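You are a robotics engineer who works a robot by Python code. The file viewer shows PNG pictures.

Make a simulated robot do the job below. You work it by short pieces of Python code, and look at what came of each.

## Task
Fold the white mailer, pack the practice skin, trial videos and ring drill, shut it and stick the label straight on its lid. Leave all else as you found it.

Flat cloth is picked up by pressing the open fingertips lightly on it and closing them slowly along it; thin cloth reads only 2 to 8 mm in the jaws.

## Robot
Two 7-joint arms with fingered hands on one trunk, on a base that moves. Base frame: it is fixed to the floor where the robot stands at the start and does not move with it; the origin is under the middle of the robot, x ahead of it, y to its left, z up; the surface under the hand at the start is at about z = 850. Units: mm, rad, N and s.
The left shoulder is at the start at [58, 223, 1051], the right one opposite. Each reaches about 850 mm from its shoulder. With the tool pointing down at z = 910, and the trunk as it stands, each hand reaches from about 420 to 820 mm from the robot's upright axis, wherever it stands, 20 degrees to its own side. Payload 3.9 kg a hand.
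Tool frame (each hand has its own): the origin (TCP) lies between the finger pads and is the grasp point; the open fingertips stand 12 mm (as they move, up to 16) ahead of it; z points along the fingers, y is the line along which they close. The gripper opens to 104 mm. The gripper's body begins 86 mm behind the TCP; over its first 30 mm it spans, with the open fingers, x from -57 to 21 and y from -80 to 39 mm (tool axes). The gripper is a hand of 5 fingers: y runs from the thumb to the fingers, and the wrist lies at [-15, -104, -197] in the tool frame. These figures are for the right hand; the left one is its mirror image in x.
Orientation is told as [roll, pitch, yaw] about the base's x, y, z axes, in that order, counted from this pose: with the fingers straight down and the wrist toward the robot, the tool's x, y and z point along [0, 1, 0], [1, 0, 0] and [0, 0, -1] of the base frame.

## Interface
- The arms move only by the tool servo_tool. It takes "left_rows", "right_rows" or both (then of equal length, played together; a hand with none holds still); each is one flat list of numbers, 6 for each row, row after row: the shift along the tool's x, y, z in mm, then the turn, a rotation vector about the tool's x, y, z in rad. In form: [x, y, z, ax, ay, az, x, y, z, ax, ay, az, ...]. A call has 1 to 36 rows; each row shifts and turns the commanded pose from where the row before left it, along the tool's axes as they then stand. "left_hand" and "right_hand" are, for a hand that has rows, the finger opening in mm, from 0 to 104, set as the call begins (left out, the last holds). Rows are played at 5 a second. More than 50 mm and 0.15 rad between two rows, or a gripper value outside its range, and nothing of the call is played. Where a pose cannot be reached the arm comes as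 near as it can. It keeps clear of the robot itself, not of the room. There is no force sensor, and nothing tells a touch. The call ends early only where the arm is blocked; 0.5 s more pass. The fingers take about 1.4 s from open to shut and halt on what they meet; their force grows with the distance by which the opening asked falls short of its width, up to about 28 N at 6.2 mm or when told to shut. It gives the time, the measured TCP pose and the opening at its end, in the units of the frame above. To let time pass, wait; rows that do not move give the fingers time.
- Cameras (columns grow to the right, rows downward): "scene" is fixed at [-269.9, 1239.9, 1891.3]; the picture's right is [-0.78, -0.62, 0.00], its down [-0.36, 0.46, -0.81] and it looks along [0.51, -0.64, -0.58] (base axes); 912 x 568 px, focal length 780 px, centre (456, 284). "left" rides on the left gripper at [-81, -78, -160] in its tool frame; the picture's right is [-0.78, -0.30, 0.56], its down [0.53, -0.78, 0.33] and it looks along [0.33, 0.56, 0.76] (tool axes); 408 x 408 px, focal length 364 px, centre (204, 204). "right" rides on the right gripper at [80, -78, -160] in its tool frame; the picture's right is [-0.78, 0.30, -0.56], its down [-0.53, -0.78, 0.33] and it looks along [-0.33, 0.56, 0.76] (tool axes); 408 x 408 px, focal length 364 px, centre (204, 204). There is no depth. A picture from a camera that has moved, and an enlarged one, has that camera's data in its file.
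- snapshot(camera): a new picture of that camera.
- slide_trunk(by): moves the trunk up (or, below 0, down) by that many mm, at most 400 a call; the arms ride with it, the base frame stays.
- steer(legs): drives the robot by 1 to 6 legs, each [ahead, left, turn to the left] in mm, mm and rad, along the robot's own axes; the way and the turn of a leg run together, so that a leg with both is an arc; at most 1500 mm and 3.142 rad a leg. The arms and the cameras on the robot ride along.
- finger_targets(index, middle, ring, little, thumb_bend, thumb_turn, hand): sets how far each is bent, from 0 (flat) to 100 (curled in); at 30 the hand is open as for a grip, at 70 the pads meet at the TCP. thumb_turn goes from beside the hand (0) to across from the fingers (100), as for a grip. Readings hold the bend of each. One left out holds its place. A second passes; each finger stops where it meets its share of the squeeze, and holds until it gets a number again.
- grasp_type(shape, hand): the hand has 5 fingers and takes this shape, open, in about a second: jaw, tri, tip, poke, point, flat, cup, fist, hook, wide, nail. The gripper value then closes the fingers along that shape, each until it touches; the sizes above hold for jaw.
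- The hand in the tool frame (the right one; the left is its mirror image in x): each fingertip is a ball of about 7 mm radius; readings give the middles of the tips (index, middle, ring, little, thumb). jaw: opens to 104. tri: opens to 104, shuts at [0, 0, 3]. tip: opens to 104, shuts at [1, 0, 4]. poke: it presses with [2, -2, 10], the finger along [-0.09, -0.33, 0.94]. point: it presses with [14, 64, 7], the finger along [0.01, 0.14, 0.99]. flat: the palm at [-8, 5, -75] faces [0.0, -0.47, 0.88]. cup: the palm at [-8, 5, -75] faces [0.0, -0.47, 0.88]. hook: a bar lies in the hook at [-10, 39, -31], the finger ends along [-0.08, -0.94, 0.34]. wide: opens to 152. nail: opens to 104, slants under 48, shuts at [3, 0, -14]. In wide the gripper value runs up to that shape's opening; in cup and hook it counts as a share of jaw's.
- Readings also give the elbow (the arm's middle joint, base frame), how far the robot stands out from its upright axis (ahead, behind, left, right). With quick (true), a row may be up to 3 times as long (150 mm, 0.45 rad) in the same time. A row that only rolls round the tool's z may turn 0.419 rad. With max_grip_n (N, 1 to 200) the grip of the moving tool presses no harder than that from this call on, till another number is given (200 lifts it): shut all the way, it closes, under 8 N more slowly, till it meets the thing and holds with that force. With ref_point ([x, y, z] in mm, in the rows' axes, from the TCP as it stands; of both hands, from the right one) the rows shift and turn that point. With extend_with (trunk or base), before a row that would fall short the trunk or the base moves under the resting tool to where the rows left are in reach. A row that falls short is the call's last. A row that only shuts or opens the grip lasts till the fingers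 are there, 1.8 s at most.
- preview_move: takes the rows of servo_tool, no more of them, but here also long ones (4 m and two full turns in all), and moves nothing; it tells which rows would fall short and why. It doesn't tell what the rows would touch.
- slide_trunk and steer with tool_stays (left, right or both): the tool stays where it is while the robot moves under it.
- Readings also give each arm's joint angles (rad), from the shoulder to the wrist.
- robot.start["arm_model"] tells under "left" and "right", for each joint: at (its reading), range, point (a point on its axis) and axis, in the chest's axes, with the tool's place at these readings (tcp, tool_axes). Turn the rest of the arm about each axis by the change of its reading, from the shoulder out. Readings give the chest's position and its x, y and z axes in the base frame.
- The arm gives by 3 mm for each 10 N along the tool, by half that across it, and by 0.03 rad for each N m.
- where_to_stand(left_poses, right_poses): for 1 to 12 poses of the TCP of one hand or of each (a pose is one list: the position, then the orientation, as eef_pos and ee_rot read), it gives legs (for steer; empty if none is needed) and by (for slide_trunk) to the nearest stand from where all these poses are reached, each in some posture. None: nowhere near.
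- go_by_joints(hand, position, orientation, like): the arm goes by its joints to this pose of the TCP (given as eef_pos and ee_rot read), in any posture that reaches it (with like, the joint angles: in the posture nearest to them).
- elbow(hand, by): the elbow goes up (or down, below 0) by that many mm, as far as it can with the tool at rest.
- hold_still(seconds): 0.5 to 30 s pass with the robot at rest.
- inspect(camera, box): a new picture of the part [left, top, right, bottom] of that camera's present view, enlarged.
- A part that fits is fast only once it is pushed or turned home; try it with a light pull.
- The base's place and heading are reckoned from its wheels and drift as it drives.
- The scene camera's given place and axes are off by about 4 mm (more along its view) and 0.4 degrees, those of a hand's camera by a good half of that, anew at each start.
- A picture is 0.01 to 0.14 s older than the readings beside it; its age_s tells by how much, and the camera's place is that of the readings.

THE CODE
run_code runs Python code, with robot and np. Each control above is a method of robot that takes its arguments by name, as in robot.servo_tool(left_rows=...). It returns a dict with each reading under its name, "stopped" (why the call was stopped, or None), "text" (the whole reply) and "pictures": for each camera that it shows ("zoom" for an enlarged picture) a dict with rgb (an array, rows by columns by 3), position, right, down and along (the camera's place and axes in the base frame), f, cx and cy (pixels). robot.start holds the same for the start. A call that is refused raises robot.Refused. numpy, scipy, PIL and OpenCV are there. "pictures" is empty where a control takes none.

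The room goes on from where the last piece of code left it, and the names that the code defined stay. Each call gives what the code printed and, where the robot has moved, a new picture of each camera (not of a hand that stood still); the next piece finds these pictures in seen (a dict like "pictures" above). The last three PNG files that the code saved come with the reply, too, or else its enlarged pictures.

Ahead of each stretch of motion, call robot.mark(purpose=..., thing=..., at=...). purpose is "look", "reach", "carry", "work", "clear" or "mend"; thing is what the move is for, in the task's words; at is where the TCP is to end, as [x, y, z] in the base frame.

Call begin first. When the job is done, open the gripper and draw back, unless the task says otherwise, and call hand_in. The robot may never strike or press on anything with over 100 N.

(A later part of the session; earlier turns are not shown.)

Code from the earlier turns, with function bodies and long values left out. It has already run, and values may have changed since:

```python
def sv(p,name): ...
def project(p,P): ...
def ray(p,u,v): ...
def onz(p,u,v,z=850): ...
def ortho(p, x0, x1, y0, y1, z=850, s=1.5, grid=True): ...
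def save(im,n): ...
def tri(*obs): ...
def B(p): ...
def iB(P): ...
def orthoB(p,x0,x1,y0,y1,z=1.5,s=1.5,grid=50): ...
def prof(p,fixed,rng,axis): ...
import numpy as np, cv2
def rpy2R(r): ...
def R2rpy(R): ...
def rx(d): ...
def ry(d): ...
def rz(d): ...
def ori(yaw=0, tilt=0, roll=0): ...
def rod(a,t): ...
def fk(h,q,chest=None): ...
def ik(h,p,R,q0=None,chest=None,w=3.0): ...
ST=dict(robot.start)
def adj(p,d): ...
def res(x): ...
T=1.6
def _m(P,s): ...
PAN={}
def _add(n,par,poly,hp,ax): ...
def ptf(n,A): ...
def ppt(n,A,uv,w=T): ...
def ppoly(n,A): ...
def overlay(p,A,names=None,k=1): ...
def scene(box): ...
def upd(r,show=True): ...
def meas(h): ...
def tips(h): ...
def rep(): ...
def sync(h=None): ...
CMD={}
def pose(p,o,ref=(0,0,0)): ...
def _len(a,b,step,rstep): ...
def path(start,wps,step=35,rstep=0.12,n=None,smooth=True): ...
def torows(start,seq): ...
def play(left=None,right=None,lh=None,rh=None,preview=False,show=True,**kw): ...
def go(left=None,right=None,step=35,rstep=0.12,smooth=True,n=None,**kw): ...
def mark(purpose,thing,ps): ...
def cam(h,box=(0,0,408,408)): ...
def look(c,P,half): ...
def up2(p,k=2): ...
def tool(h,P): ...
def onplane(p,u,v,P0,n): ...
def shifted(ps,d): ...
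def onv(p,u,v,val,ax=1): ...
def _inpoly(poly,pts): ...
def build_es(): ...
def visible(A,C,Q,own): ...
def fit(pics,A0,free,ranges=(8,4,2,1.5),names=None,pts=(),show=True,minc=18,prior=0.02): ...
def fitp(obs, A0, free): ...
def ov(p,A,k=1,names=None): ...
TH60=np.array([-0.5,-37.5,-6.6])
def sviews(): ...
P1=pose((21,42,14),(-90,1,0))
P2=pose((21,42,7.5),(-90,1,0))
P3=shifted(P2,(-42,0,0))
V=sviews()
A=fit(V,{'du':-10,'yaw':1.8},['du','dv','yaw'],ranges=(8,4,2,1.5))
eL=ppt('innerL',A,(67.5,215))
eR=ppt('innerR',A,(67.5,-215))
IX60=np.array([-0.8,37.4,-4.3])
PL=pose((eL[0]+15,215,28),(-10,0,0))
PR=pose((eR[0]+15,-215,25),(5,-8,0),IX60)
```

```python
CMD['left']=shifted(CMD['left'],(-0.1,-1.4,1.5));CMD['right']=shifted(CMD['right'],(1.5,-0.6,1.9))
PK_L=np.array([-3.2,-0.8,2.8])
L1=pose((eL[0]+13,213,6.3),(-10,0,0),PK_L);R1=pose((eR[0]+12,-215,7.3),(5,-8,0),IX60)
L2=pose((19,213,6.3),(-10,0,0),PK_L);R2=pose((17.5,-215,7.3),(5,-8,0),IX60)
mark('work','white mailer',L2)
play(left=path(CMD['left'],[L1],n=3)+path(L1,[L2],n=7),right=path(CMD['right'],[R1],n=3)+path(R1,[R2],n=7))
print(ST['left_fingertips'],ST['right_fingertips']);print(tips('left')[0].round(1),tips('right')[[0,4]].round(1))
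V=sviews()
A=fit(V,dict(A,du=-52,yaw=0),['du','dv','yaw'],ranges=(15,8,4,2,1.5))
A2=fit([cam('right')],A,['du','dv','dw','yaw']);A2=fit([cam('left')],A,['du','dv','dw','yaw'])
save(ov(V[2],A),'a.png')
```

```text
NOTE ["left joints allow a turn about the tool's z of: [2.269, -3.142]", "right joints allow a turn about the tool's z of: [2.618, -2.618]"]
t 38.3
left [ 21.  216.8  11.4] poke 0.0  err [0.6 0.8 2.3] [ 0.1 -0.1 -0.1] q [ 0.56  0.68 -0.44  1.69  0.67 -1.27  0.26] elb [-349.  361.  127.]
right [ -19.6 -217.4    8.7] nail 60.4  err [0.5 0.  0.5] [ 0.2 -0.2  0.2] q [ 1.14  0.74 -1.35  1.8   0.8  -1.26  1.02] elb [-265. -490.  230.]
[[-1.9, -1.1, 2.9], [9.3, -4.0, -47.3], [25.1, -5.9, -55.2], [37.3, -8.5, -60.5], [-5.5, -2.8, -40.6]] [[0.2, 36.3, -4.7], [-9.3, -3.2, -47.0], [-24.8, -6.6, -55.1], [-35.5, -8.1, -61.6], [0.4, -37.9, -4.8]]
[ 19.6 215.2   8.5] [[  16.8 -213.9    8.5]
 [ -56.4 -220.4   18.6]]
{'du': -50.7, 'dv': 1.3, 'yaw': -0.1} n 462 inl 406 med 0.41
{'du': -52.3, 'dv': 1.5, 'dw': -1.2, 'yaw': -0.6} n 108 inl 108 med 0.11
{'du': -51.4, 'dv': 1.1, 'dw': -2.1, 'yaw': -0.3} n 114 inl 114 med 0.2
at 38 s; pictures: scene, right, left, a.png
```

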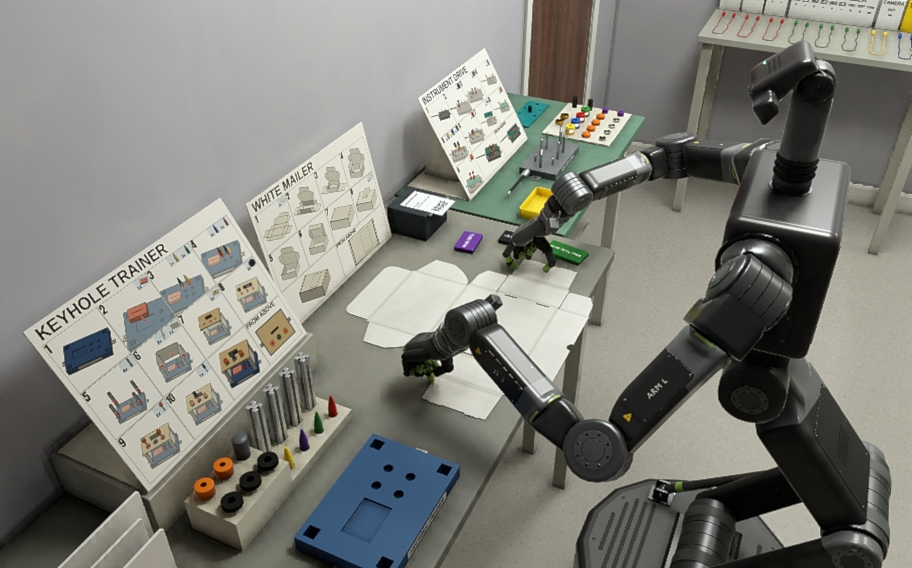

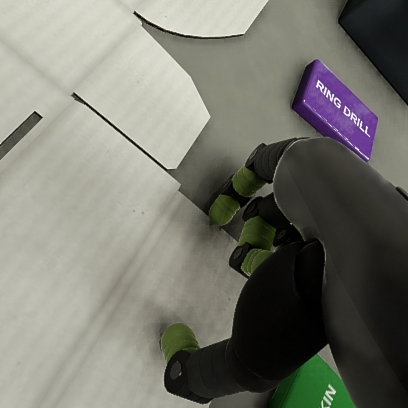

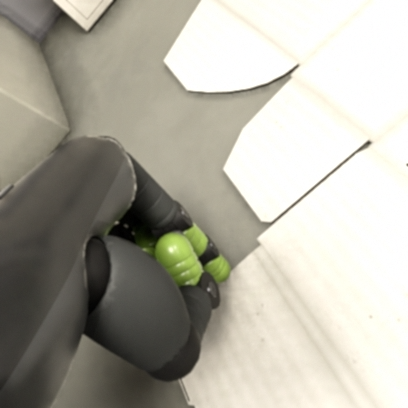

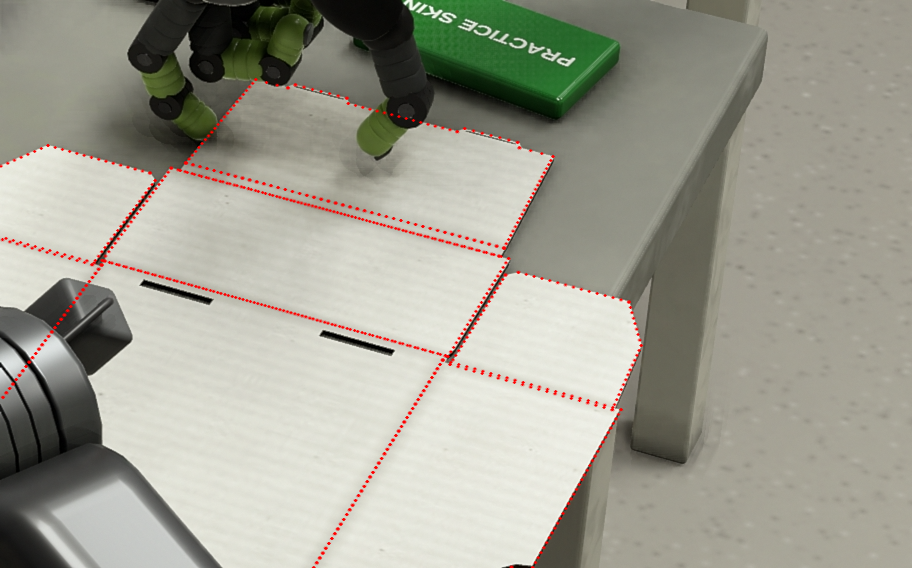

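```python
A=dict(du=-51.3,dv=1.3,yaw=-0.2)
TH60=np.array([0.4,-37.9,-4.8])
Lw=[shifted(CMD['left'],(2,-5,18)),pose((-15,110,45),(-50,0,0),PK_L),pose((-26,45,22),(-80,0,0),PK_L),pose((-26,42,6.8),(-80,0,0),PK_L)]
Rw=[shifted(CMD['right'],(-2,2,20)),pose((-150,-130,50),(10,12,0),TH60),pose((-213,-58,18),(12,22,0),TH60),pose((-213,-52,-10),(12,22,0),TH60),pose((-185,-50,-10),(12,22,0),TH60)]
mark('reach','white mailer front wall',Rw[-1])
go(left=Lw,right=Rw,step=25)
print(ST['left_fingertips'],ST['right_fingertips']);print(tips('left')[0].round(1),tips('right')[[0,4]].round(1))
e=look('scene',(-185,-50,0),35); save(ov(e,A),'a.png')
```

```text
NOTE ["left joints allow a turn about the tool's z of: [2.269, -2.443]", "right joints allow a turn about the tool's z of: [1.047, -1.92]"]
t 41.4
left [-23.7  40.2  13.5] poke 0.0  err [-1.  -1.6  3.9] [-0.1 -0.1  0.1] q [ 0.8   0.47 -0.68  1.5   1.26 -1.4  -0.78] elb [-281.  297.  136.]
right [-148.8  -42.1   -1.4] nail 60.4  err [-0.   0.7 -1.1] [0.  0.2 0.3] q [ 0.93  0.39 -1.7   2.16 -0.18 -1.61  1.55] elb [-259. -389.  143.]
[[-2.6, -1.6, 2.8], [9.3, -4.0, -47.3], [25.1, -5.9, -55.2], [37.3, -8.5, -60.5], [-5.5, -2.8, -40.6]] [[0.1, 36.1, -5.3], [-9.3, -3.2, -47.0], [-24.8, -6.6, -55.1], [-35.5, -8.1, -61.6], [0.4, -37.9, -4.8]]
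[-26.6  41.3  10.7] [[-118.   -35.3   16.9]
 [-185.   -49.5  -11. ]]
at 41 s; pictures: scene, right, left, a.png
```

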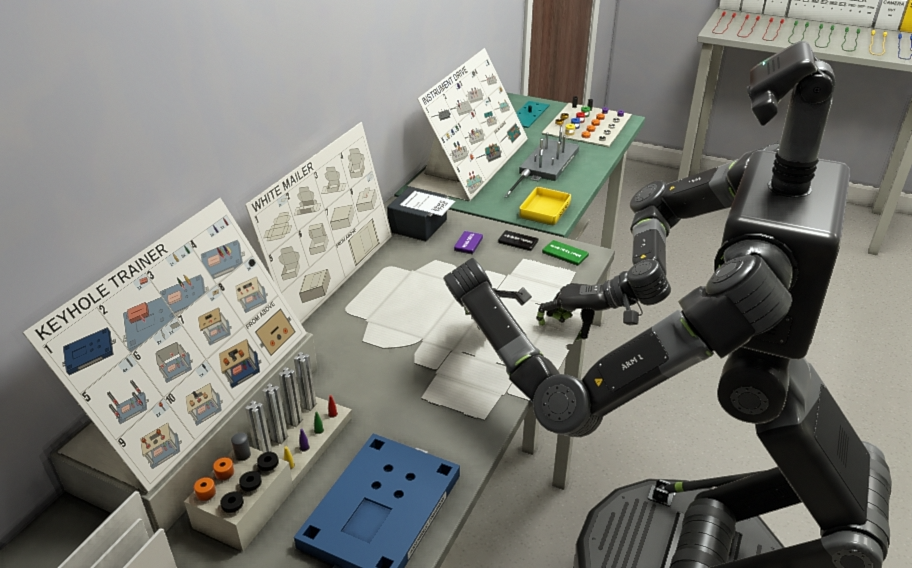

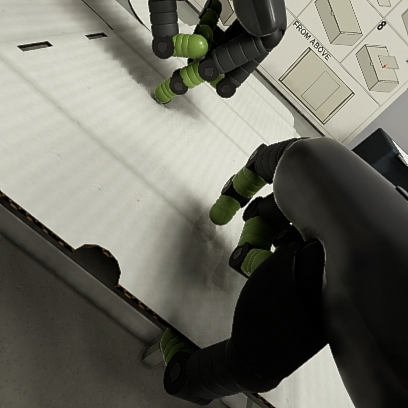

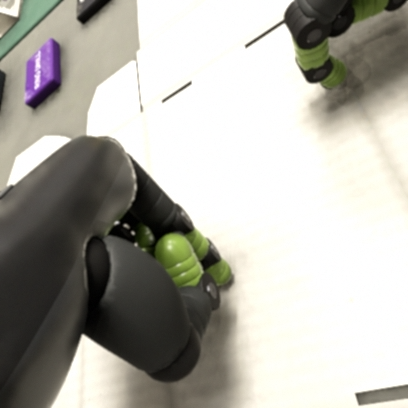

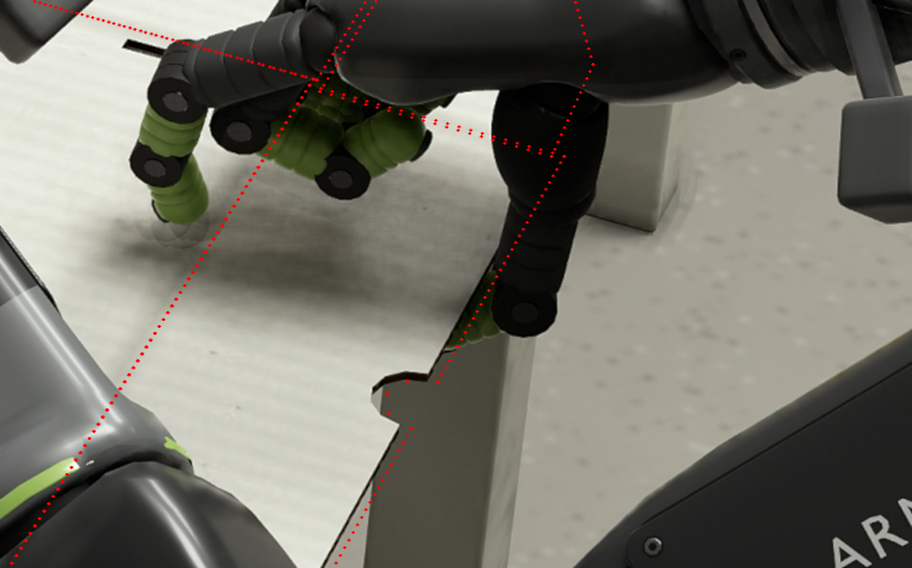

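```python
V=sviews();A=fit(V+[e],A,['du','dv','yaw','front'],ranges=(5,3,2,1.5))
def front_c(th,r,v,off=9.0):
    return ppt('front',dict(A,front=th,dw=1),(-71.5-r,v),T/2-off)
ths=[8,18,30,42,54,66,78,90,100,110]
seq=[pose(front_c(t,63-5*min(t/60,1),-51),(12,22-8*max(0,t-50)/60,0),TH60) for t in ths]
mark('work','white mailer front wall',seq[-1])
play(right=seq)
V=sviews();A1=fit(V,dict(A,front=110),['du','dv','yaw','front'],ranges=(8,4,2,1.5))
save(ov(scene([380,220,640,420]),A1),'a.png')
```

```text
{'du': -48.7, 'dv': 2.0, 'yaw': 0.0, 'front': 1.6} n 470 inl 424 med 0.33
NOTE ["right joints allow a turn about the tool's z of: [0.698, -4.189]"]
t 43.9
left [-22.2  41.2  14.9] poke 0.0  err [ 0.5 -0.6  5.3] [ 0.  -0.4 -0.2] q [ 0.8   0.47 -0.68  1.5   1.26 -1.41 -0.78] elb [-279.  296.  134.]
right [-72.1 -42.1  62.5] nail 60.1  err [-0.5 -0.5 -1.4] [-0.  -0.1 -0.1] q [ 1.11  0.38 -1.45  2.05  0.26 -1.53  1.35] elb [-223. -393.  195.]
{'du': -48.4, 'dv': 1.2, 'yaw': 1.6, 'front': 111.2} n 53 inl 32 med 0.66
at 44 s; pictures: scene, right, a.png
```

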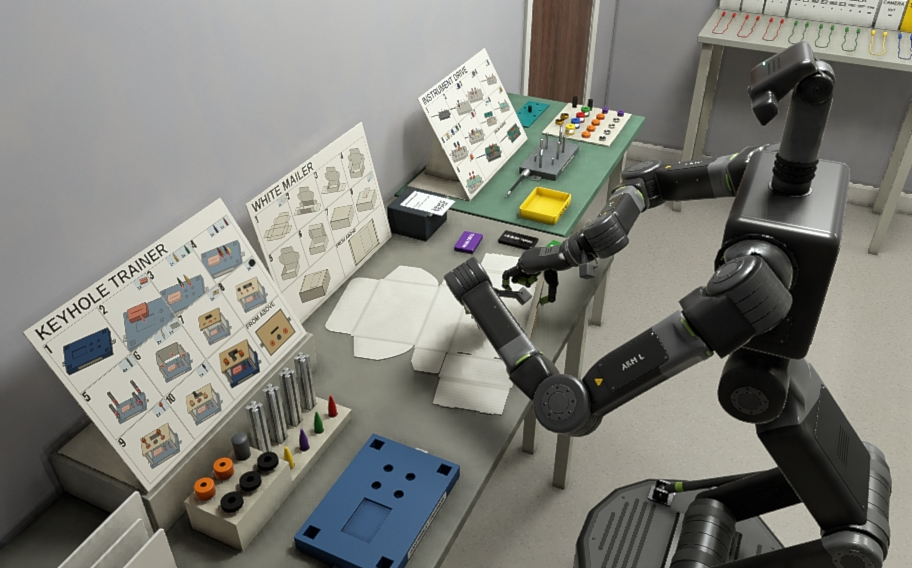

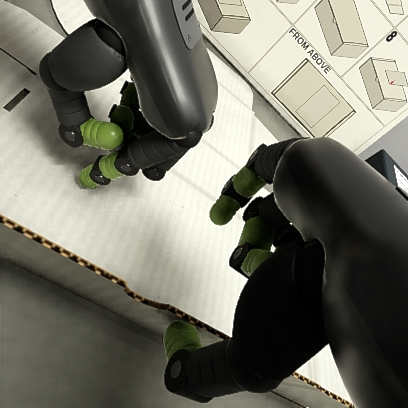

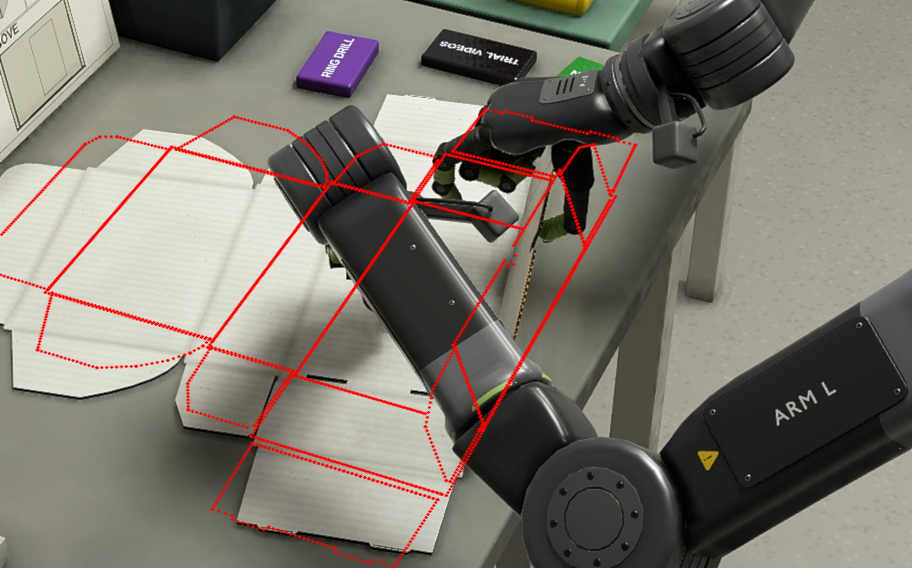

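```python
V=[scene([320,250,470,365]),scene([400,330,560,430]),scene([450,235,610,345])]
A1=fit(V,dict(du=-22,dv=0,yaw=13,front=70),['du','dv','yaw'],ranges=(25,15,8,4,2,1.5),names=[n for n in PAN if n not in('front','earFL','earFR')])
cr=cam('right');cl=cam('left')
A2=fit([cr]+V,dict(A1,front=68),['front'],ranges=(12,6,3),names=['front','earFL','earFR'])
save(ov(scene([320,220,620,420]),A2),'a.png');save(np.hstack([ov(cr,A2,2),ov(cl,A2,2)]),'b.png')
print(tips('left')[0],tips('right')[4],ST['left_fingertips'])
```

```text
{'du': -14.9, 'dv': -2.1, 'yaw': 13.0} n 425 inl 357 med 0.33
{'front': 71.0} n 101 inl 72 med 0.55
[-23.66622185  38.71271156  11.78897761] [-107.54147221  -49.48423973   60.42564311] [[-1.9, 2.2, 3.1], [9.3, -4.0, -47.3], [25.1, -5.9, -55.2], [37.3, -8.5, -60.5], [-5.5, -2.8, -40.6]]
at 44 s; pictures: a.png, b.png
```

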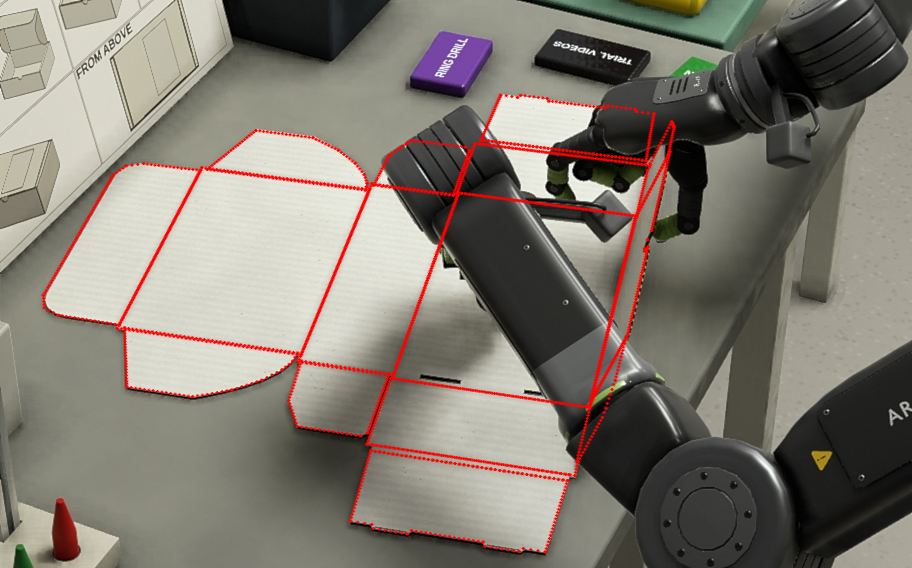

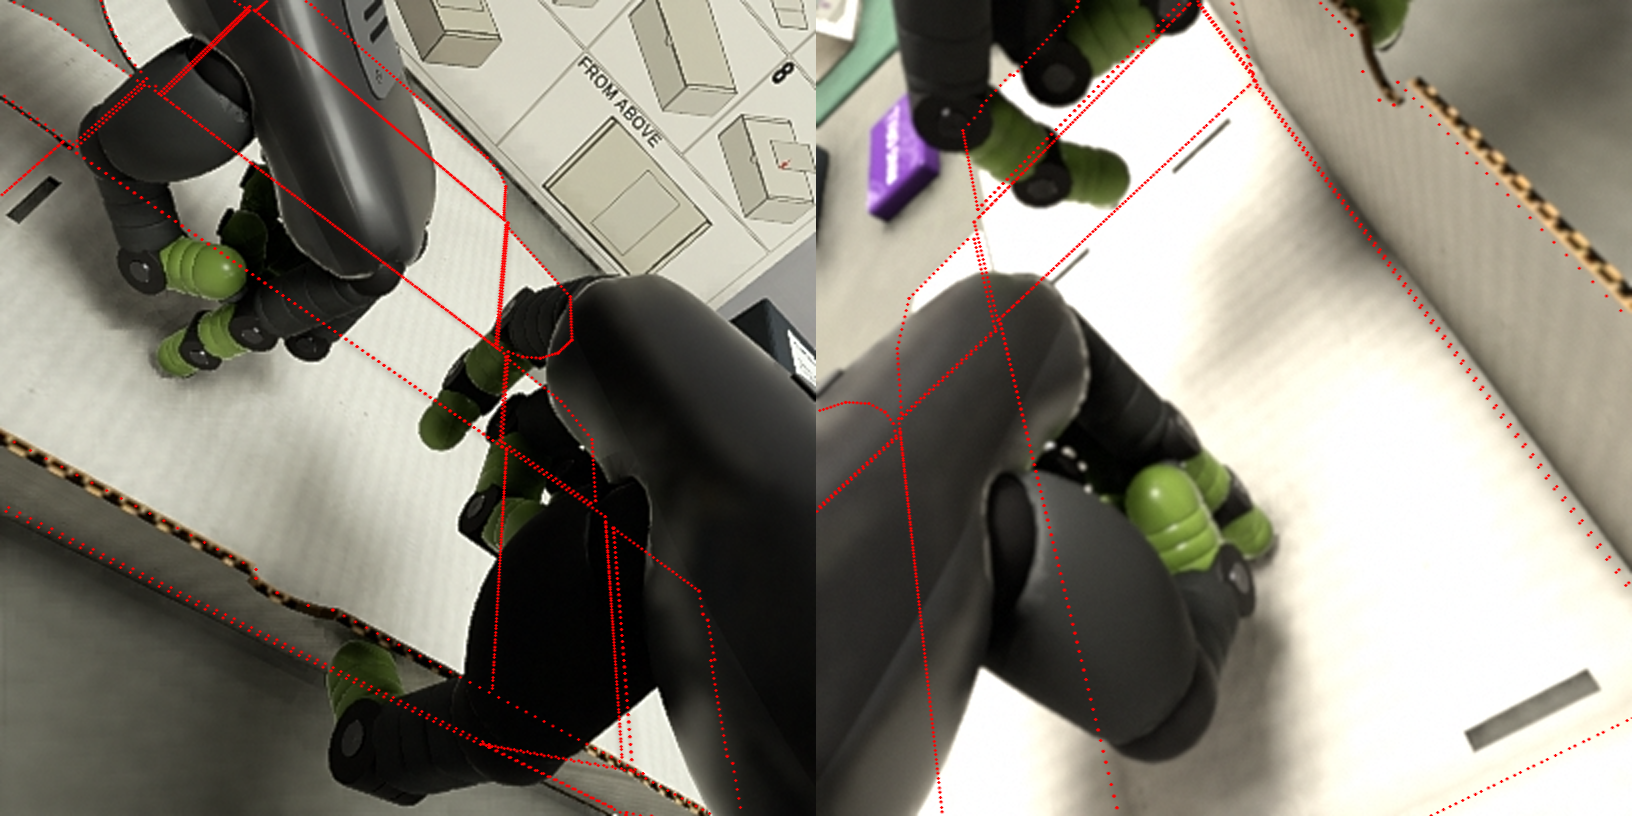

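```python
A=A2
Ab=fit(V,A,['du','dv','yaw','front','dw','pitch','back'],ranges=(3,2,1.5))
def bdir(A,d): return rz(A.get('yaw',0))@np.array(d,float)
PR=shifted(CMD['right'],bdir(A,(-45,10,0)))
mark('mend','white mailer front wall',PR)
go(right=[PR],n=4)
V=[scene([320,250,470,365]),scene([400,330,560,430]),scene([450,235,610,345])];cr=cam('right');cl=cam('left')
A1=fit(V,A,['du','dv','yaw'],ranges=(4,2,1.5),names=[n for n in PAN if n not in('front','earFL','earFR')])
for f0 in(20,35,50,62):
    A2=fit([cr]+V,dict(A1,front=f0),['front'],ranges=(10,6,3),names=['front','earFL','earFR'])
```

```text
{'du': -16.2, 'dv': 0.3, 'yaw': 13.0, 'front': 71.8, 'dw': 2.3, 'pitch': -0.2, 'back': -0.3} n 453 inl 435 med 0.22
NOTE ["right joints allow a turn about the tool's z of: [1.396, -4.538]"]
t 45.2
left [-22.1  40.7  15.3] poke 0.0  err [ 0.6 -1.1  5.7] [ 0.  -0.4 -0.2] q [ 0.8   0.47 -0.68  1.5   1.26 -1.4  -0.78] elb [-281.  297.  139.]
right [-117.8  -41.7   64. ] nail 59.7  err [-0.1  0.2  0.1] [-0.  -0.1 -0.1] q [ 1.08  0.37 -1.48  2.18  0.21 -1.66  1.41] elb [-224. -386.  184.]
{'du': -14.9, 'dv': -2.1, 'yaw': 13.0} n 444 inl 374 med 0.32
{'front': 15.2} n 19 inl 8 med 1.23
{'front': 37.7} n 138 inl 128 med 0.18
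{'front': 53.4} n 20 inl 7 med 1.53
{'front': 61.6} n 19 inl 7 med 1.55
at 45 s; pictures: scene, right, 155_zoom.png, 156_zoom.png, 157_zoom.png
```

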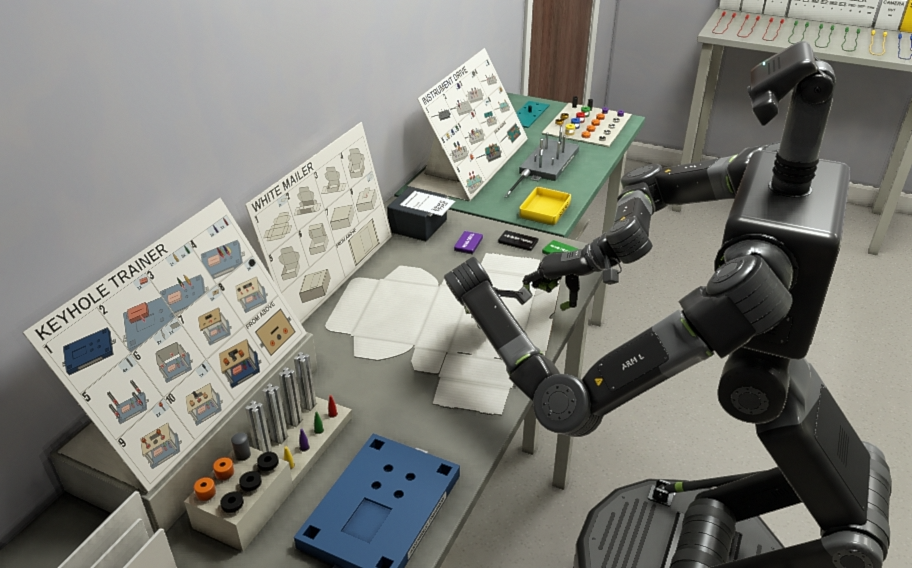

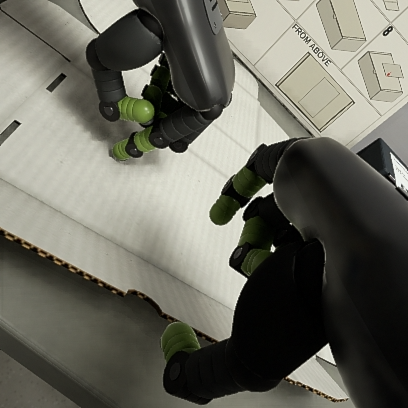

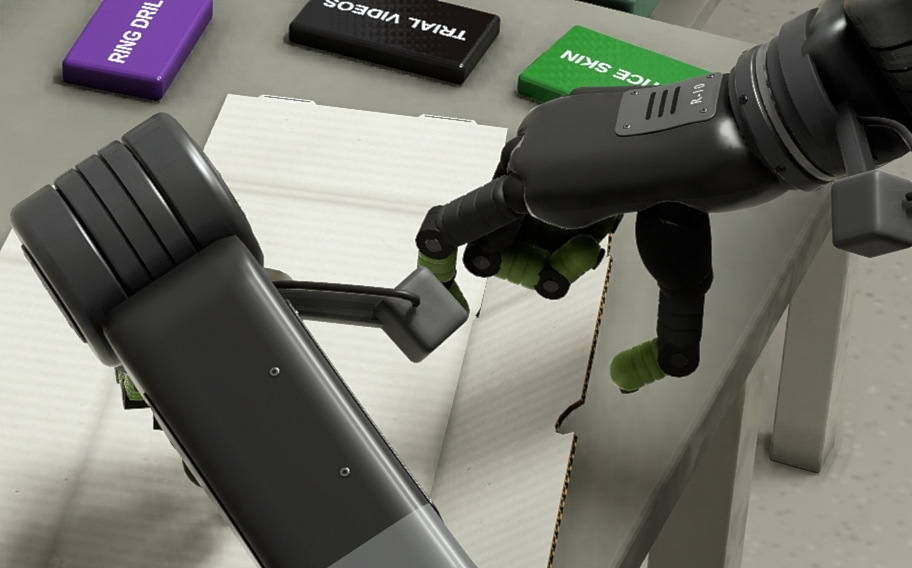

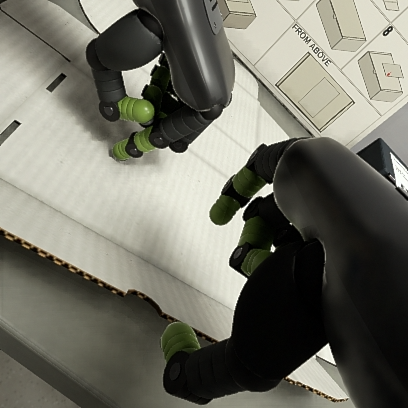

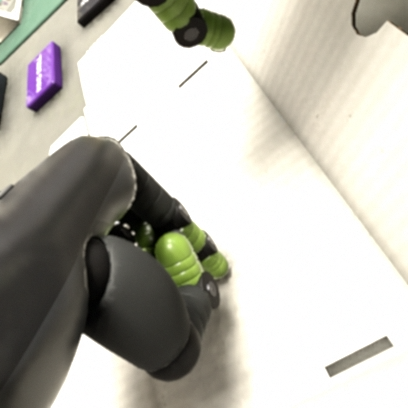

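```python
A=dict(A1,front=37.7)
a=look('right',tips('left')[0],22); b=look('left',tips('left')[0],30)
save(np.hstack([up2(a,1.6),up2(b,1.6)]),'a.png')
def cviews(h): return [cam(h,b) for b in((0,0,204,204),(204,0,408,204),(0,204,204,408),(204,204,408,408))]
fit(cviews('right'),A,['du','dv','dw','yaw','front'],ranges=(5,3,1.5));fit(cviews('left'),A,['du','dv','dw','yaw','front'],ranges=(5,3,1.5))
fit(V,A,['du','dv','dw','yaw','front'],ranges=(5,3,1.5))
print(tips('left')[0],ST['left_fingertips'][0],project(a,B(tips('left')[0])),project(b,B(tips('left')[0])))
for h in('left','right'): print(iB(fk(h,ST[h+'_joint angles'])[0]).round(1),iB(meas(h)[0]).round(1),iB(CMD[h][0]).round(1))
```

```text
{'du': -15.0, 'dv': -2.8, 'dw': 1.1, 'yaw': 12.8, 'front': 37.3} n 162 inl 158 med 0.14
{'du': -17.0, 'dv': -5.5, 'dw': -2.0, 'yaw': 12.7, 'front': 39.2} n 114 inl 114 med 0.11
{'du': -16.4, 'dv': 0.8, 'dw': 2.8, 'yaw': 13.0, 'front': 38.4} n 491 inl 465 med 0.21
[-23.57871873  38.18135179  12.18897761] [-1.9, 2.2, 3.1] [[208.29600132 205.13447266]] [[201.85768426 201.97214677]]
[-24.4  39.6  15.3] [-22.1  40.7  15.3] [-22.7  41.8   9.6]
[-120.4  -42.6   64.2] [-117.8  -41.7   64. ] [-117.7  -42.    63.9]
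at 45 s; pictures: a.png
```

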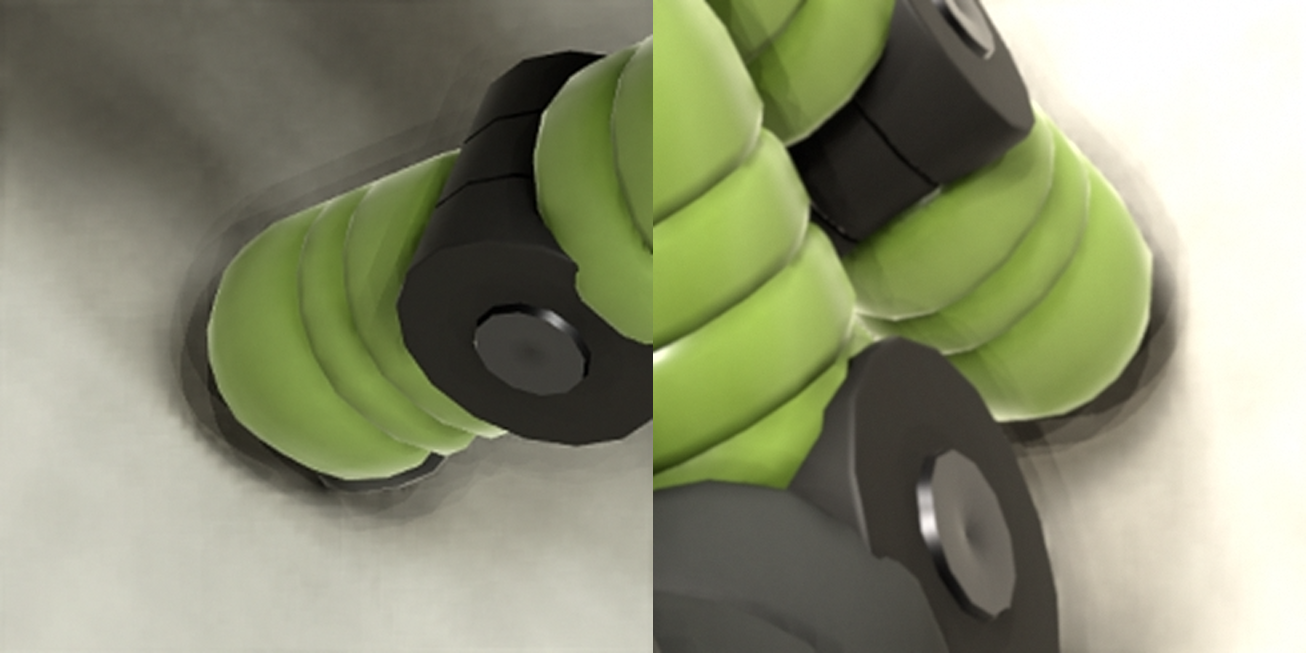

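```python
PL=pose((-30,270,55),(-50,5,0)); PR=pose((-170,-70,85),(35,-8,0))
mark('reach','white mailer lid',PL)
go(left=[shifted(CMD['left'],(0,5,30)),pose((-30,160,70),(-62,2,0)),PL],right=[shifted(CMD['right'],(-8,-3,18)),PR])
for h in('left','right'):
    upd(robot.grasp_type(shape='flat',hand=h),False); print(ST[h+'_fingertips'],ST[h+'_bend'])
rep()
a=look('scene',tips('left')[0]*0.4+iB(meas('left')[0])*0.6+[0,0,40],60);sv(a,'a.png');FL=a
b=look('scene',tips('right')[0]*0.4+iB(meas('right')[0])*0.6+[0,0,40],50);sv(b,'b.png');FR=b
print(project(a,B(tips('left'))).round(),project(b,B(tips('right'))).round())
```

```text
NOTE ["left joints allow a turn about the tool's z of: [2.443, -1.92]", "right joints allow a turn about the tool's z of: [1.92, -3.84]"]
t 47.9
left [-31.  269.2  54.8] poke 0.0  err [-1.  -0.8 -0.2] [ 0.1  0.  -0. ] q [ 0.51  0.92 -0.28  1.62  1.43 -1.27 -0.66] elb [-389.  417.  169.]
right [-169.2  -68.    83.5] nail 59.7  err [ 0.8  2.  -1.5] [-0.1  0.2  0.1] q [ 1.19  0.48 -1.32  2.2   0.88 -1.54  0.98] elb [-222. -422.  229.]
[[-10.2, 91.0, -18.7], [11.2, 100.0, -13.1], [35.9, 91.6, -16.8], [55.7, 67.8, -28.6], [-43.9, 54.1, -46.7]] [4.0, 5.0, 6.0, 12.0, 35.0, 25.0]
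[[11.0, 95.4, -23.2], [-11.1, 99.5, -13.6], [-32.3, 89.1, -14.4], [-56.4, 67.6, -28.7], [47.3, 51.8, -45.6]] [1.0, 5.0, 8.0, 13.0, 34.0, 16.0]
t 49.7
left [-30.9 269.1  54.7] flat 0.0  err [-0.9 -0.9 -0.3] [ 0.1  0.  -0. ] q [ 0.51  0.92 -0.28  1.62  1.43 -1.27 -0.66] elb [-389.  417.  169.]
right [-169.2  -67.9   83.4] flat 96.0  err [ 0.8  2.1 -1.6] [-0.   0.2  0.1] q [ 1.19  0.48 -1.32  2.2   0.88 -1.54  0.98] elb [-222. -422.  229.]
[[442. 236.]
 [383. 229.]
 [332. 243.]
 [288. 267.]
 [537. 242.]] [[296. 390.]
 [273. 377.]
 [287. 335.]
 [324. 255.]
 [437. 374.]]
at 50 s; pictures: scene, right, left, a.png, b.png
```

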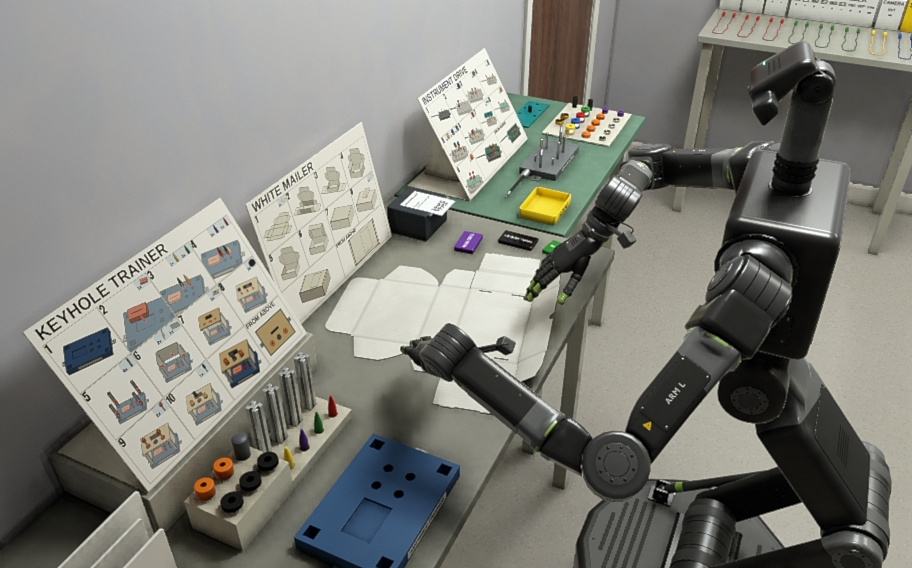

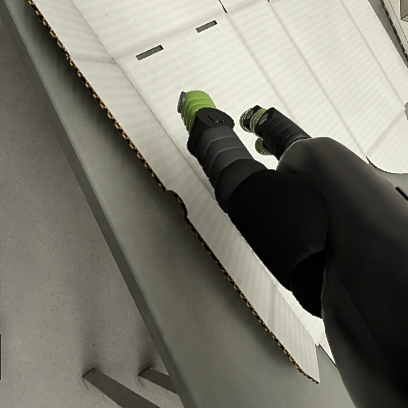

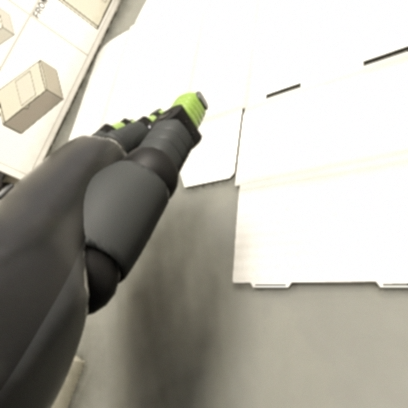

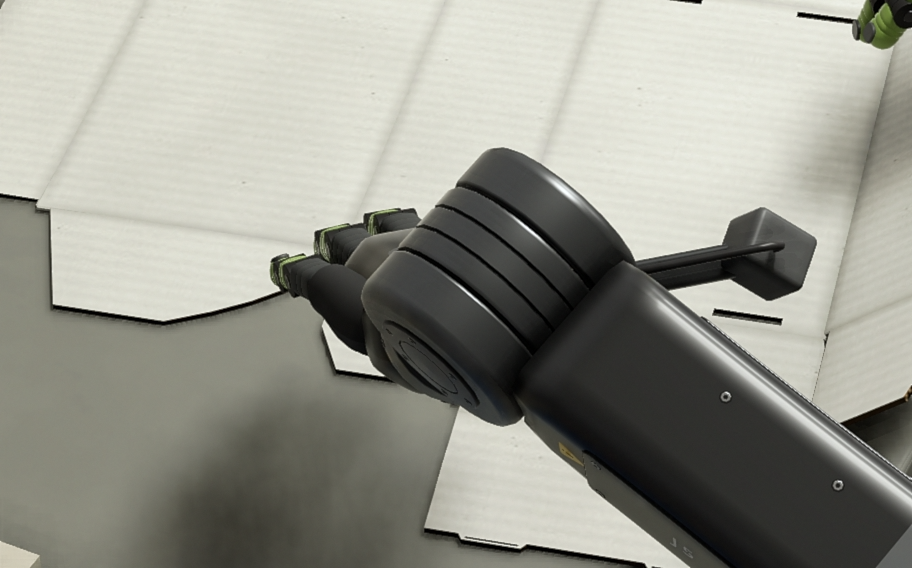

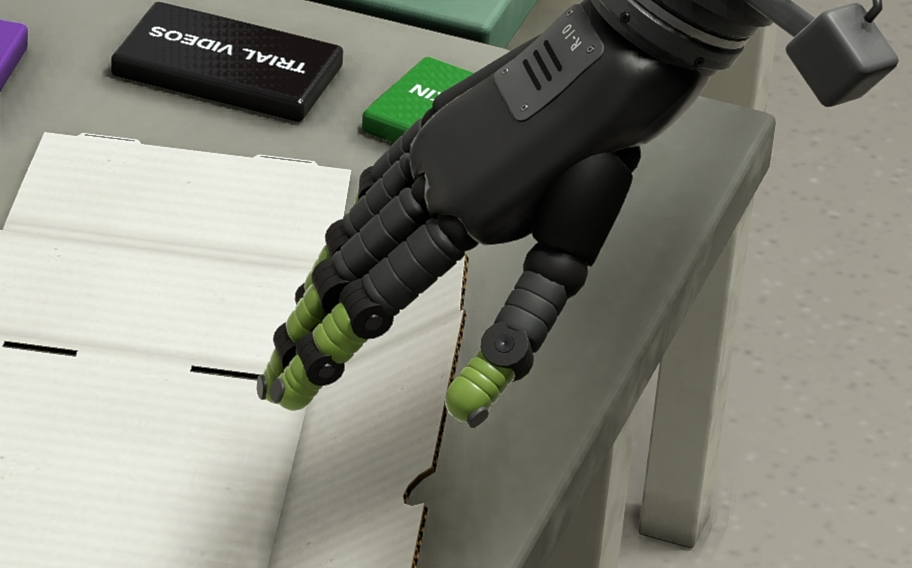

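```python
lib6=r'''
MCP=np.array([[6,24,-63],[-11,26,-62],[-28,22,-65],[-44,14,-70.]]);FL_=np.array([[39,24,17],[43,26,18],[40,24,17],[33,19,15.]])
SH={'flat':[[12,97,-25],[-11,105,-20],[-33,98,-24],[-56,77,-38],[42,55,-48]],
 'jaw':[[6,58,3],[-11,58,4],[-28,60,0],[-43,57,-19],[0,-60,2]],
 'nail60':[[0,37,-4.3],[-9.3,-3.2,-47],[-24.8,-6.6,-55],[-35.5,-8,-61.6],[0.4,-37.9,-4.8]],
 'poke':[[3.2,-0.8,2.8],[-9.3,-4,-47.3],[-25,-6,-55],[-37,-8.5,-60.5],[5.5,-2.8,-40.6]],
 'point':[[14,63,0],[-9.3,-4,-47.3],[-25,-6,-55],[-37,-8.5,-60.5],[5.5,-2.8,-40.6]]}
_HC={}
def _chain(b,tip,L,side,cpl=0.8):
    d=tip-b;D=min(np.linalg.norm(d),L.sum()-1e-3);e=d/np.linalg.norm(d);n=side-e*(side@e);n/=np.linalg.norm(n)
    ts=np.linspace(0,2.2,120);ang=np.stack([0*ts,ts,ts*(1+cpl)],1);X=(L*np.cos(ang)).cumsum(1);Y=(L*np.sin(ang)).cumsum(1)
    i=np.argmin(abs(np.hypot(X[:,2],Y[:,2])-D));a=np.arctan2(Y[i,2],X[i,2])
    x=X[i]*np.cos(a)+Y[i]*np.sin(a);y=-X[i]*np.sin(a)+Y[i]*np.cos(a)
    P=[b]+[b+e*xx-n*yy for xx,yy in zip(x,y)];P[-1]=tip;return P
def hand_sph(h,tp):
    tp=np.array(SH[tp] if isinstance(tp,str) else np.array(tp)*([-1,1,1] if h=='left' else 1),float);key=(h,tp.round(0).tobytes())
    if key in _HC: return _HC[key]
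    S=[]
    def seg(a,b,r,n):
        a=np.array(a,float);b=np.array(b,float)
        for s in np.linspace(0,1,max(2,int(np.linalg.norm(b-a)/(r*0.6))+1)): S.append((*(a+(b-a)*s),r,n))
    for i in range(4):
        d=tp[i]-MCP[i];P=_chain(MCP[i],tp[i],FL_[i],np.array([0,d[2],-d[1]]))
        for k,r in enumerate((9,7.5,7)): seg(P[k],P[k+1],r,i)
    b=np.array([6,-34,-92.]);flat=tp[4][0]>25
    P=_chain(b,tp[4],np.array([48,32,23.]),np.array([1,0,0.3]) if flat else np.array([0,-1,0.4]),1.6)
    for k,r in enumerate((15,9.5,8)): seg(P[k],P[k+1],r,4)
    for x,m in zip((8,-10,-28,-44),MCP): seg((x,m[1]-6,m[2]-7),(x*0.6-6,-38,-104),15,5)
    seg((-15,-55,-130),(-15,-104,-197),38,6);S.append((-15,-104,-197,48,6))
    seg((80,-78,-160),(87,-89,-175),22,7);seg((80,-89,-175),(0,-75,-160),8,7)
    S=np.array(S)
    if h=='left': S[:,0]*=-1
    _HC[key]=S;return S
PART=['idx','mid','ring','lit','thumb','palm','wrist','cam','arm']
def body(h,ps,tp,J=None):
    S=hand_sph(h,tp);X=np.c_[iB(ps[0]+S[:,:3]@ps[1].T),S[:,3:]]
    if J is not None:
        Jb=iB(J);X=np.r_[X,[(*(Jb[5]+(Jb[3]-Jb[5])*s),42+10*s,8) for s in np.linspace(0,1,9)],[(*(Jb[3]+(Jb[1]-Jb[3])*s),55,8) for s in np.linspace(0,.7,6)]]
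    return X
def d_panel(n,A,X):
    R,t=ptf(n,A);q=(X[:,:3]-t)@R;P=PAN[n][1][:,:2];a=P;b=np.roll(P,-1,0);ab=b-a
    s=np.clip(((q[:,None,:2]-a)*ab).sum(2)/(ab*ab).sum(1),0,1);d=np.linalg.norm(q[:,None,:2]-a-s[...,None]*ab,axis=2).min(1)
    d[_inpoly(P,q[:,:2])]=0
    return np.hypot(d,q[:,2]-T/2)-1-X[:,3]
OBS={'table':((-170,420),(-395,900),(-40,1)),'stand':((108,235),(348,700),(0,45)),'cones':((120,150),(362,600),(0,95)),'profiles':((178,215),(362,560),(0,175)),'blue':((-160,55),(382,680),(0,28)),
'ksheet':((308,420),(195,720),(0,400)),'msheet':((352,420),(-215,200),(0,350)),'disp':((255,420),(-345,-222),(0,78)),'label':((227,262),(-328,-247),(68,80)),
'ring':((132,204),(-312,-220),(0,16)),'videos':((12,108),(-354,-296),(0,16)),'skin':((-118,-5),(-362,-288),(0,16)),'green':((-45,700),(-1200,-395),(-30,45))}
def clear(h,ps,tp,A,J=None,lim=8,other=None,skip=()):
    X=body(h,ps,tp,J);out=[]
    def add(n,d):
        for p in np.unique(X[:,4]):
            m=d[X[:,4]==p].min()
            if m<lim: out.append(f'{PART[int(p)]}-{n}:{m:.0f}')
    for n in PAN:
        if n not in skip: add(n,d_panel(n,A,X))
    for n,b in OBS.items():
        if n in skip: continue
        b=np.array(b,float);add(n,np.linalg.norm(np.maximum(np.maximum(b[:,0]-X[:,:3],X[:,:3]-b[:,1]),0),axis=1)-X[:,3])
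    if other is not None:
        D=np.linalg.norm(X[:,None,:3]-other[None,:,:3],axis=2)-X[:,None,3]-other[None,:,3];i,j=np.unravel_index(D.argmin(),D.shape)
        if D.min()<lim+15: out.append(f'HANDS {PART[int(X[i,4])]}/{PART[int(other[j,4])]}:{D.min():.0f}')
    return out
def check(h,seq,tp,As,other=None,lim=8,skip=(),q=None,every=1):
    for i,ps in enumerate(seq):
        q,e,J=ik(h,ps[0],ps[1],q);A_=As[i] if isinstance(As,list) else As
        o=other[i] if isinstance(other,list) else other
        if i%every==0 or i==len(seq)-1 or e>1: print(i,'' if e<1 else f'IKERR {e:.0f}',q.round(1),'elb',iB(J[3]).round(),' '.join(clear(h,ps,tp,A_,J,lim,o,skip)))
    return q
def drawh(im,p,X,k=1):
    uv=project(p,B(X[:,:3]))*k;dep=(B(X[:,:3])-p['position'])@p['along']
    for (u,v),r,d in zip(uv,X[:,3],dep):
        if d>20 and abs(u)<5000 and abs(v)<5000: cv2.circle(im,(int(u),int(v)),int(r*p['f']*k/d),(0,200,255),1)
    return im
def bp(A,p): return rz(A.get('yaw',0))@np.array(p,float)+[A.get('du',0),A.get('dv',0),0]
def bpose(A,p,o,ref=(0,0,0)): return pose(bp(A,p),(o[0]+A.get('yaw',0),)+tuple(o[1:]),ref)
def mir(p): return np.array(p,float)*[-1,1,1]
'''
exec(lib6)
im=drawh(FR['rgb'].copy(),FR,body('right',meas('right'),ST['right_fingertips']));save(im,'a.png')
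w=scene([150,200,640,560]);im=w['rgb'].copy()
for n,b in OBS.items():
    if n in('table','green'):continue
    C=np.array([[x,y,z] for x in b[0] for y in b[1] for z in b[2]],float);uv=project(w,B(C)).astype(int)
    for i in range(8):
        for j in range(i):
            if bin(i^j).count('1')==1: cv2.line(im,tuple(map(int,uv[i])),tuple(map(int,uv[j])),(255,0,0),1)
im=drawh(im,w,body('left',meas('left'),ST['left_fingertips'],fk('left',ST['left_joint angles'])[2])[-30:]);save(im,'b.png')
```

```text
at 50 s; pictures: a.png, b.png
```

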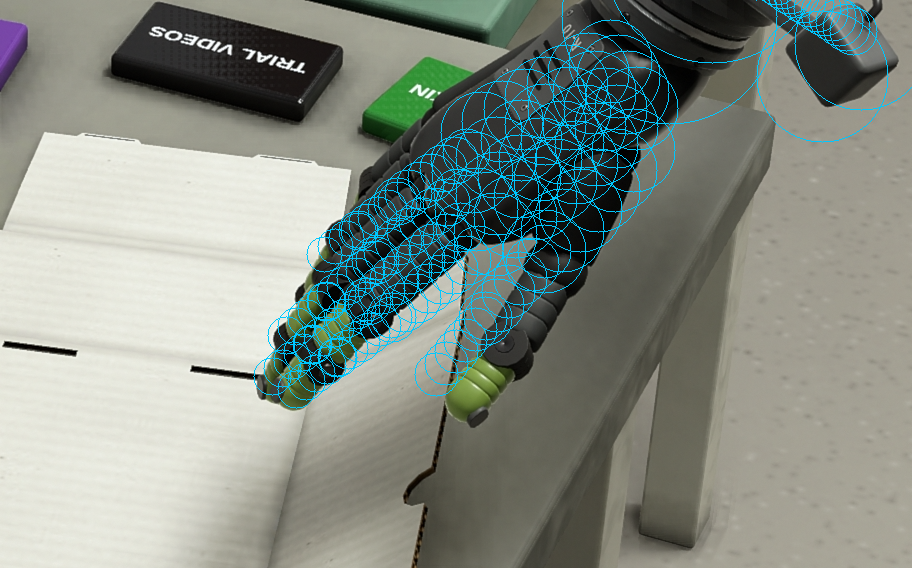

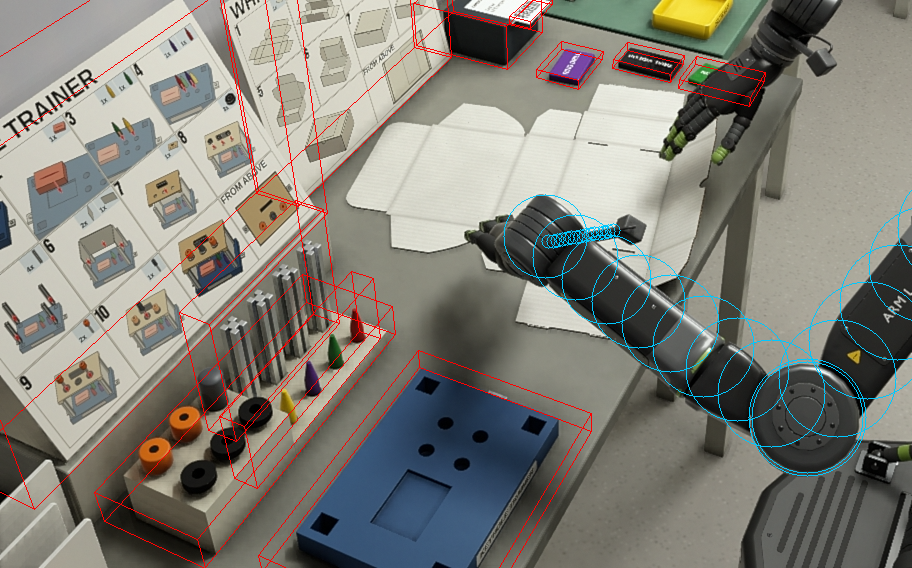

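```python
MCP[:]=[[6,21,-73],[-11,23,-73],[-28,19,-75],[-44,11,-79.]];FL_[:]=[[46,26,18],[50,28,18],[47,26,18],[39,21,16.]];_HC.clear()
SH['flat'][4]=[44,50,-44]
MID=np.array([-11,104,-18.]);IDX=np.array([11,96,-24.])
def tipped(A,phi):
    # rear raised by phi about the front hinge
    a=dict(A,pitch=-phi,dw=0);h0=ppt('bottom',dict(A,pitch=0,dw=0),(-71.5,0),0);h1=ppt('bottom',a,(-71.5,0),0);d=h0-h1
    a['du']+=d[0];a['dv']+=d[1];a['dw']=d[2];return a
def moved(A,d):
    d=bdir(A,d);return dict(A,du=A['du']+d[0],dv=A['dv']+d[1])
print('R pull')
for o in((0,-15,0),(15,-18,0),(25,-22,0),(10,-10,0)):
    print(o);check('right',[bpose(A,(-72,-5,12),o,MID),bpose(A,(-122,-5,12),o,MID)],'flat',[A,moved(A,(-50,0,0))])
print('L under')
for d in(0,-50):
  for o in((-55,15,0),(-65,15,0),(-65,20,0),(-75,15,0)):
    A_=moved(A,(d,0,0));print(d,o);check('left',[bpose(A_,(222,95,18),o,mir(IDX))],'flat',tipped(A_,16))
```

```text
R pull
(0, -15, 0)
0  [ 1.4  0.3 -1.7  2.   0.9 -1.5  1.6] elb [-187. -360.  271.] mid-bottom:5 idx-front:4 mid-front:3 ring-front:4 thumb-front:3 mid-table:6
1  [ 1.5  0.3 -1.8  2.2  0.9 -1.5  1.8] elb [-181. -353.  297.] mid-bottom:5 idx-front:4 mid-front:3 ring-front:4 thumb-front:3 mid-table:6
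(15, -18, 0)
0  [ 1.4  0.4 -1.6  2.   1.  -1.4  1.2] elb [-199. -396.  263.] mid-bottom:5 idx-front:1 mid-front:3 ring-front:8 thumb-front:-0 mid-table:6
1  [ 1.4  0.4 -1.8  2.2  1.  -1.4  1.4] elb [-196. -400.  283.] mid-bottom:5 idx-front:1 mid-front:3 ring-front:8 thumb-front:-0 mid-table:6
(25, -22, 0)
0  [ 1.4  0.4 -1.6  2.   1.1 -1.4  0.9] elb [-201. -406.  270.] mid-bottom:5 idx-front:-0 mid-front:3 thumb-front:3 mid-table:5
1  [ 1.4  0.5 -1.7  2.2  1.1 -1.4  1.1] elb [-202. -415.  287.] mid-bottom:5 idx-front:-0 mid-front:3 thumb-front:3 mid-table:5
(10, -10, 0)
0  [ 1.3  0.4 -1.7  2.1  0.7 -1.5  1.4] elb [-207. -396.  237.] mid-bottom:5 idx-front:1 mid-front:3 ring-front:5 thumb-front:-6 mid-table:6
1  [ 1.3  0.4 -1.8  2.3  0.7 -1.5  1.6] elb [-200. -393.  256.] mid-bottom:5 idx-front:1 mid-front:3 ring-front:5 thumb-front:-6 mid-table:6
L under
0 (-55, 15, 0)
0  [ 0.8  0.5 -0.4  0.9  1.3 -1.  -1. ] elb [-282.  305.  143.] 
0 (-65, 15, 0)
0  [ 1.   0.4 -0.4  0.5  1.4 -1.1 -1.4] elb [-238.  281.  184.] 
0 (-65, 20, 0)
0  [ 1.   0.4 -0.3  0.4  1.5 -1.1 -1.5] elb [-237.  275.  182.] 
0 (-75, 15, 0)
0 IKERR 22 [ 1.2  0.3 -0.4  0.1  1.5 -1.2 -1.7] elb [-206.  260.  235.] wrist-cones:-4
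-50 (-55, 15, 0)
0  [ 0.6  0.6 -0.4  1.2  1.3 -0.9 -0.8] elb [-330.  333.  120.] 
-50 (-65, 15, 0)
0  [ 0.8  0.5 -0.4  1.   1.4 -1.1 -1.1] elb [-298.  320.  138.] 
-50 (-65, 20, 0)
0  [ 0.7  0.5 -0.3  1.   1.5 -1.1 -1.2] elb [-302.  312.  128.] 
-50 (-75, 15, 0)
0  [ 0.9  0.5 -0.4  0.6  1.5 -1.3 -1.4] elb [-253.  297.  174.]
at 50 s; pictures: none, as the robot has not moved
```

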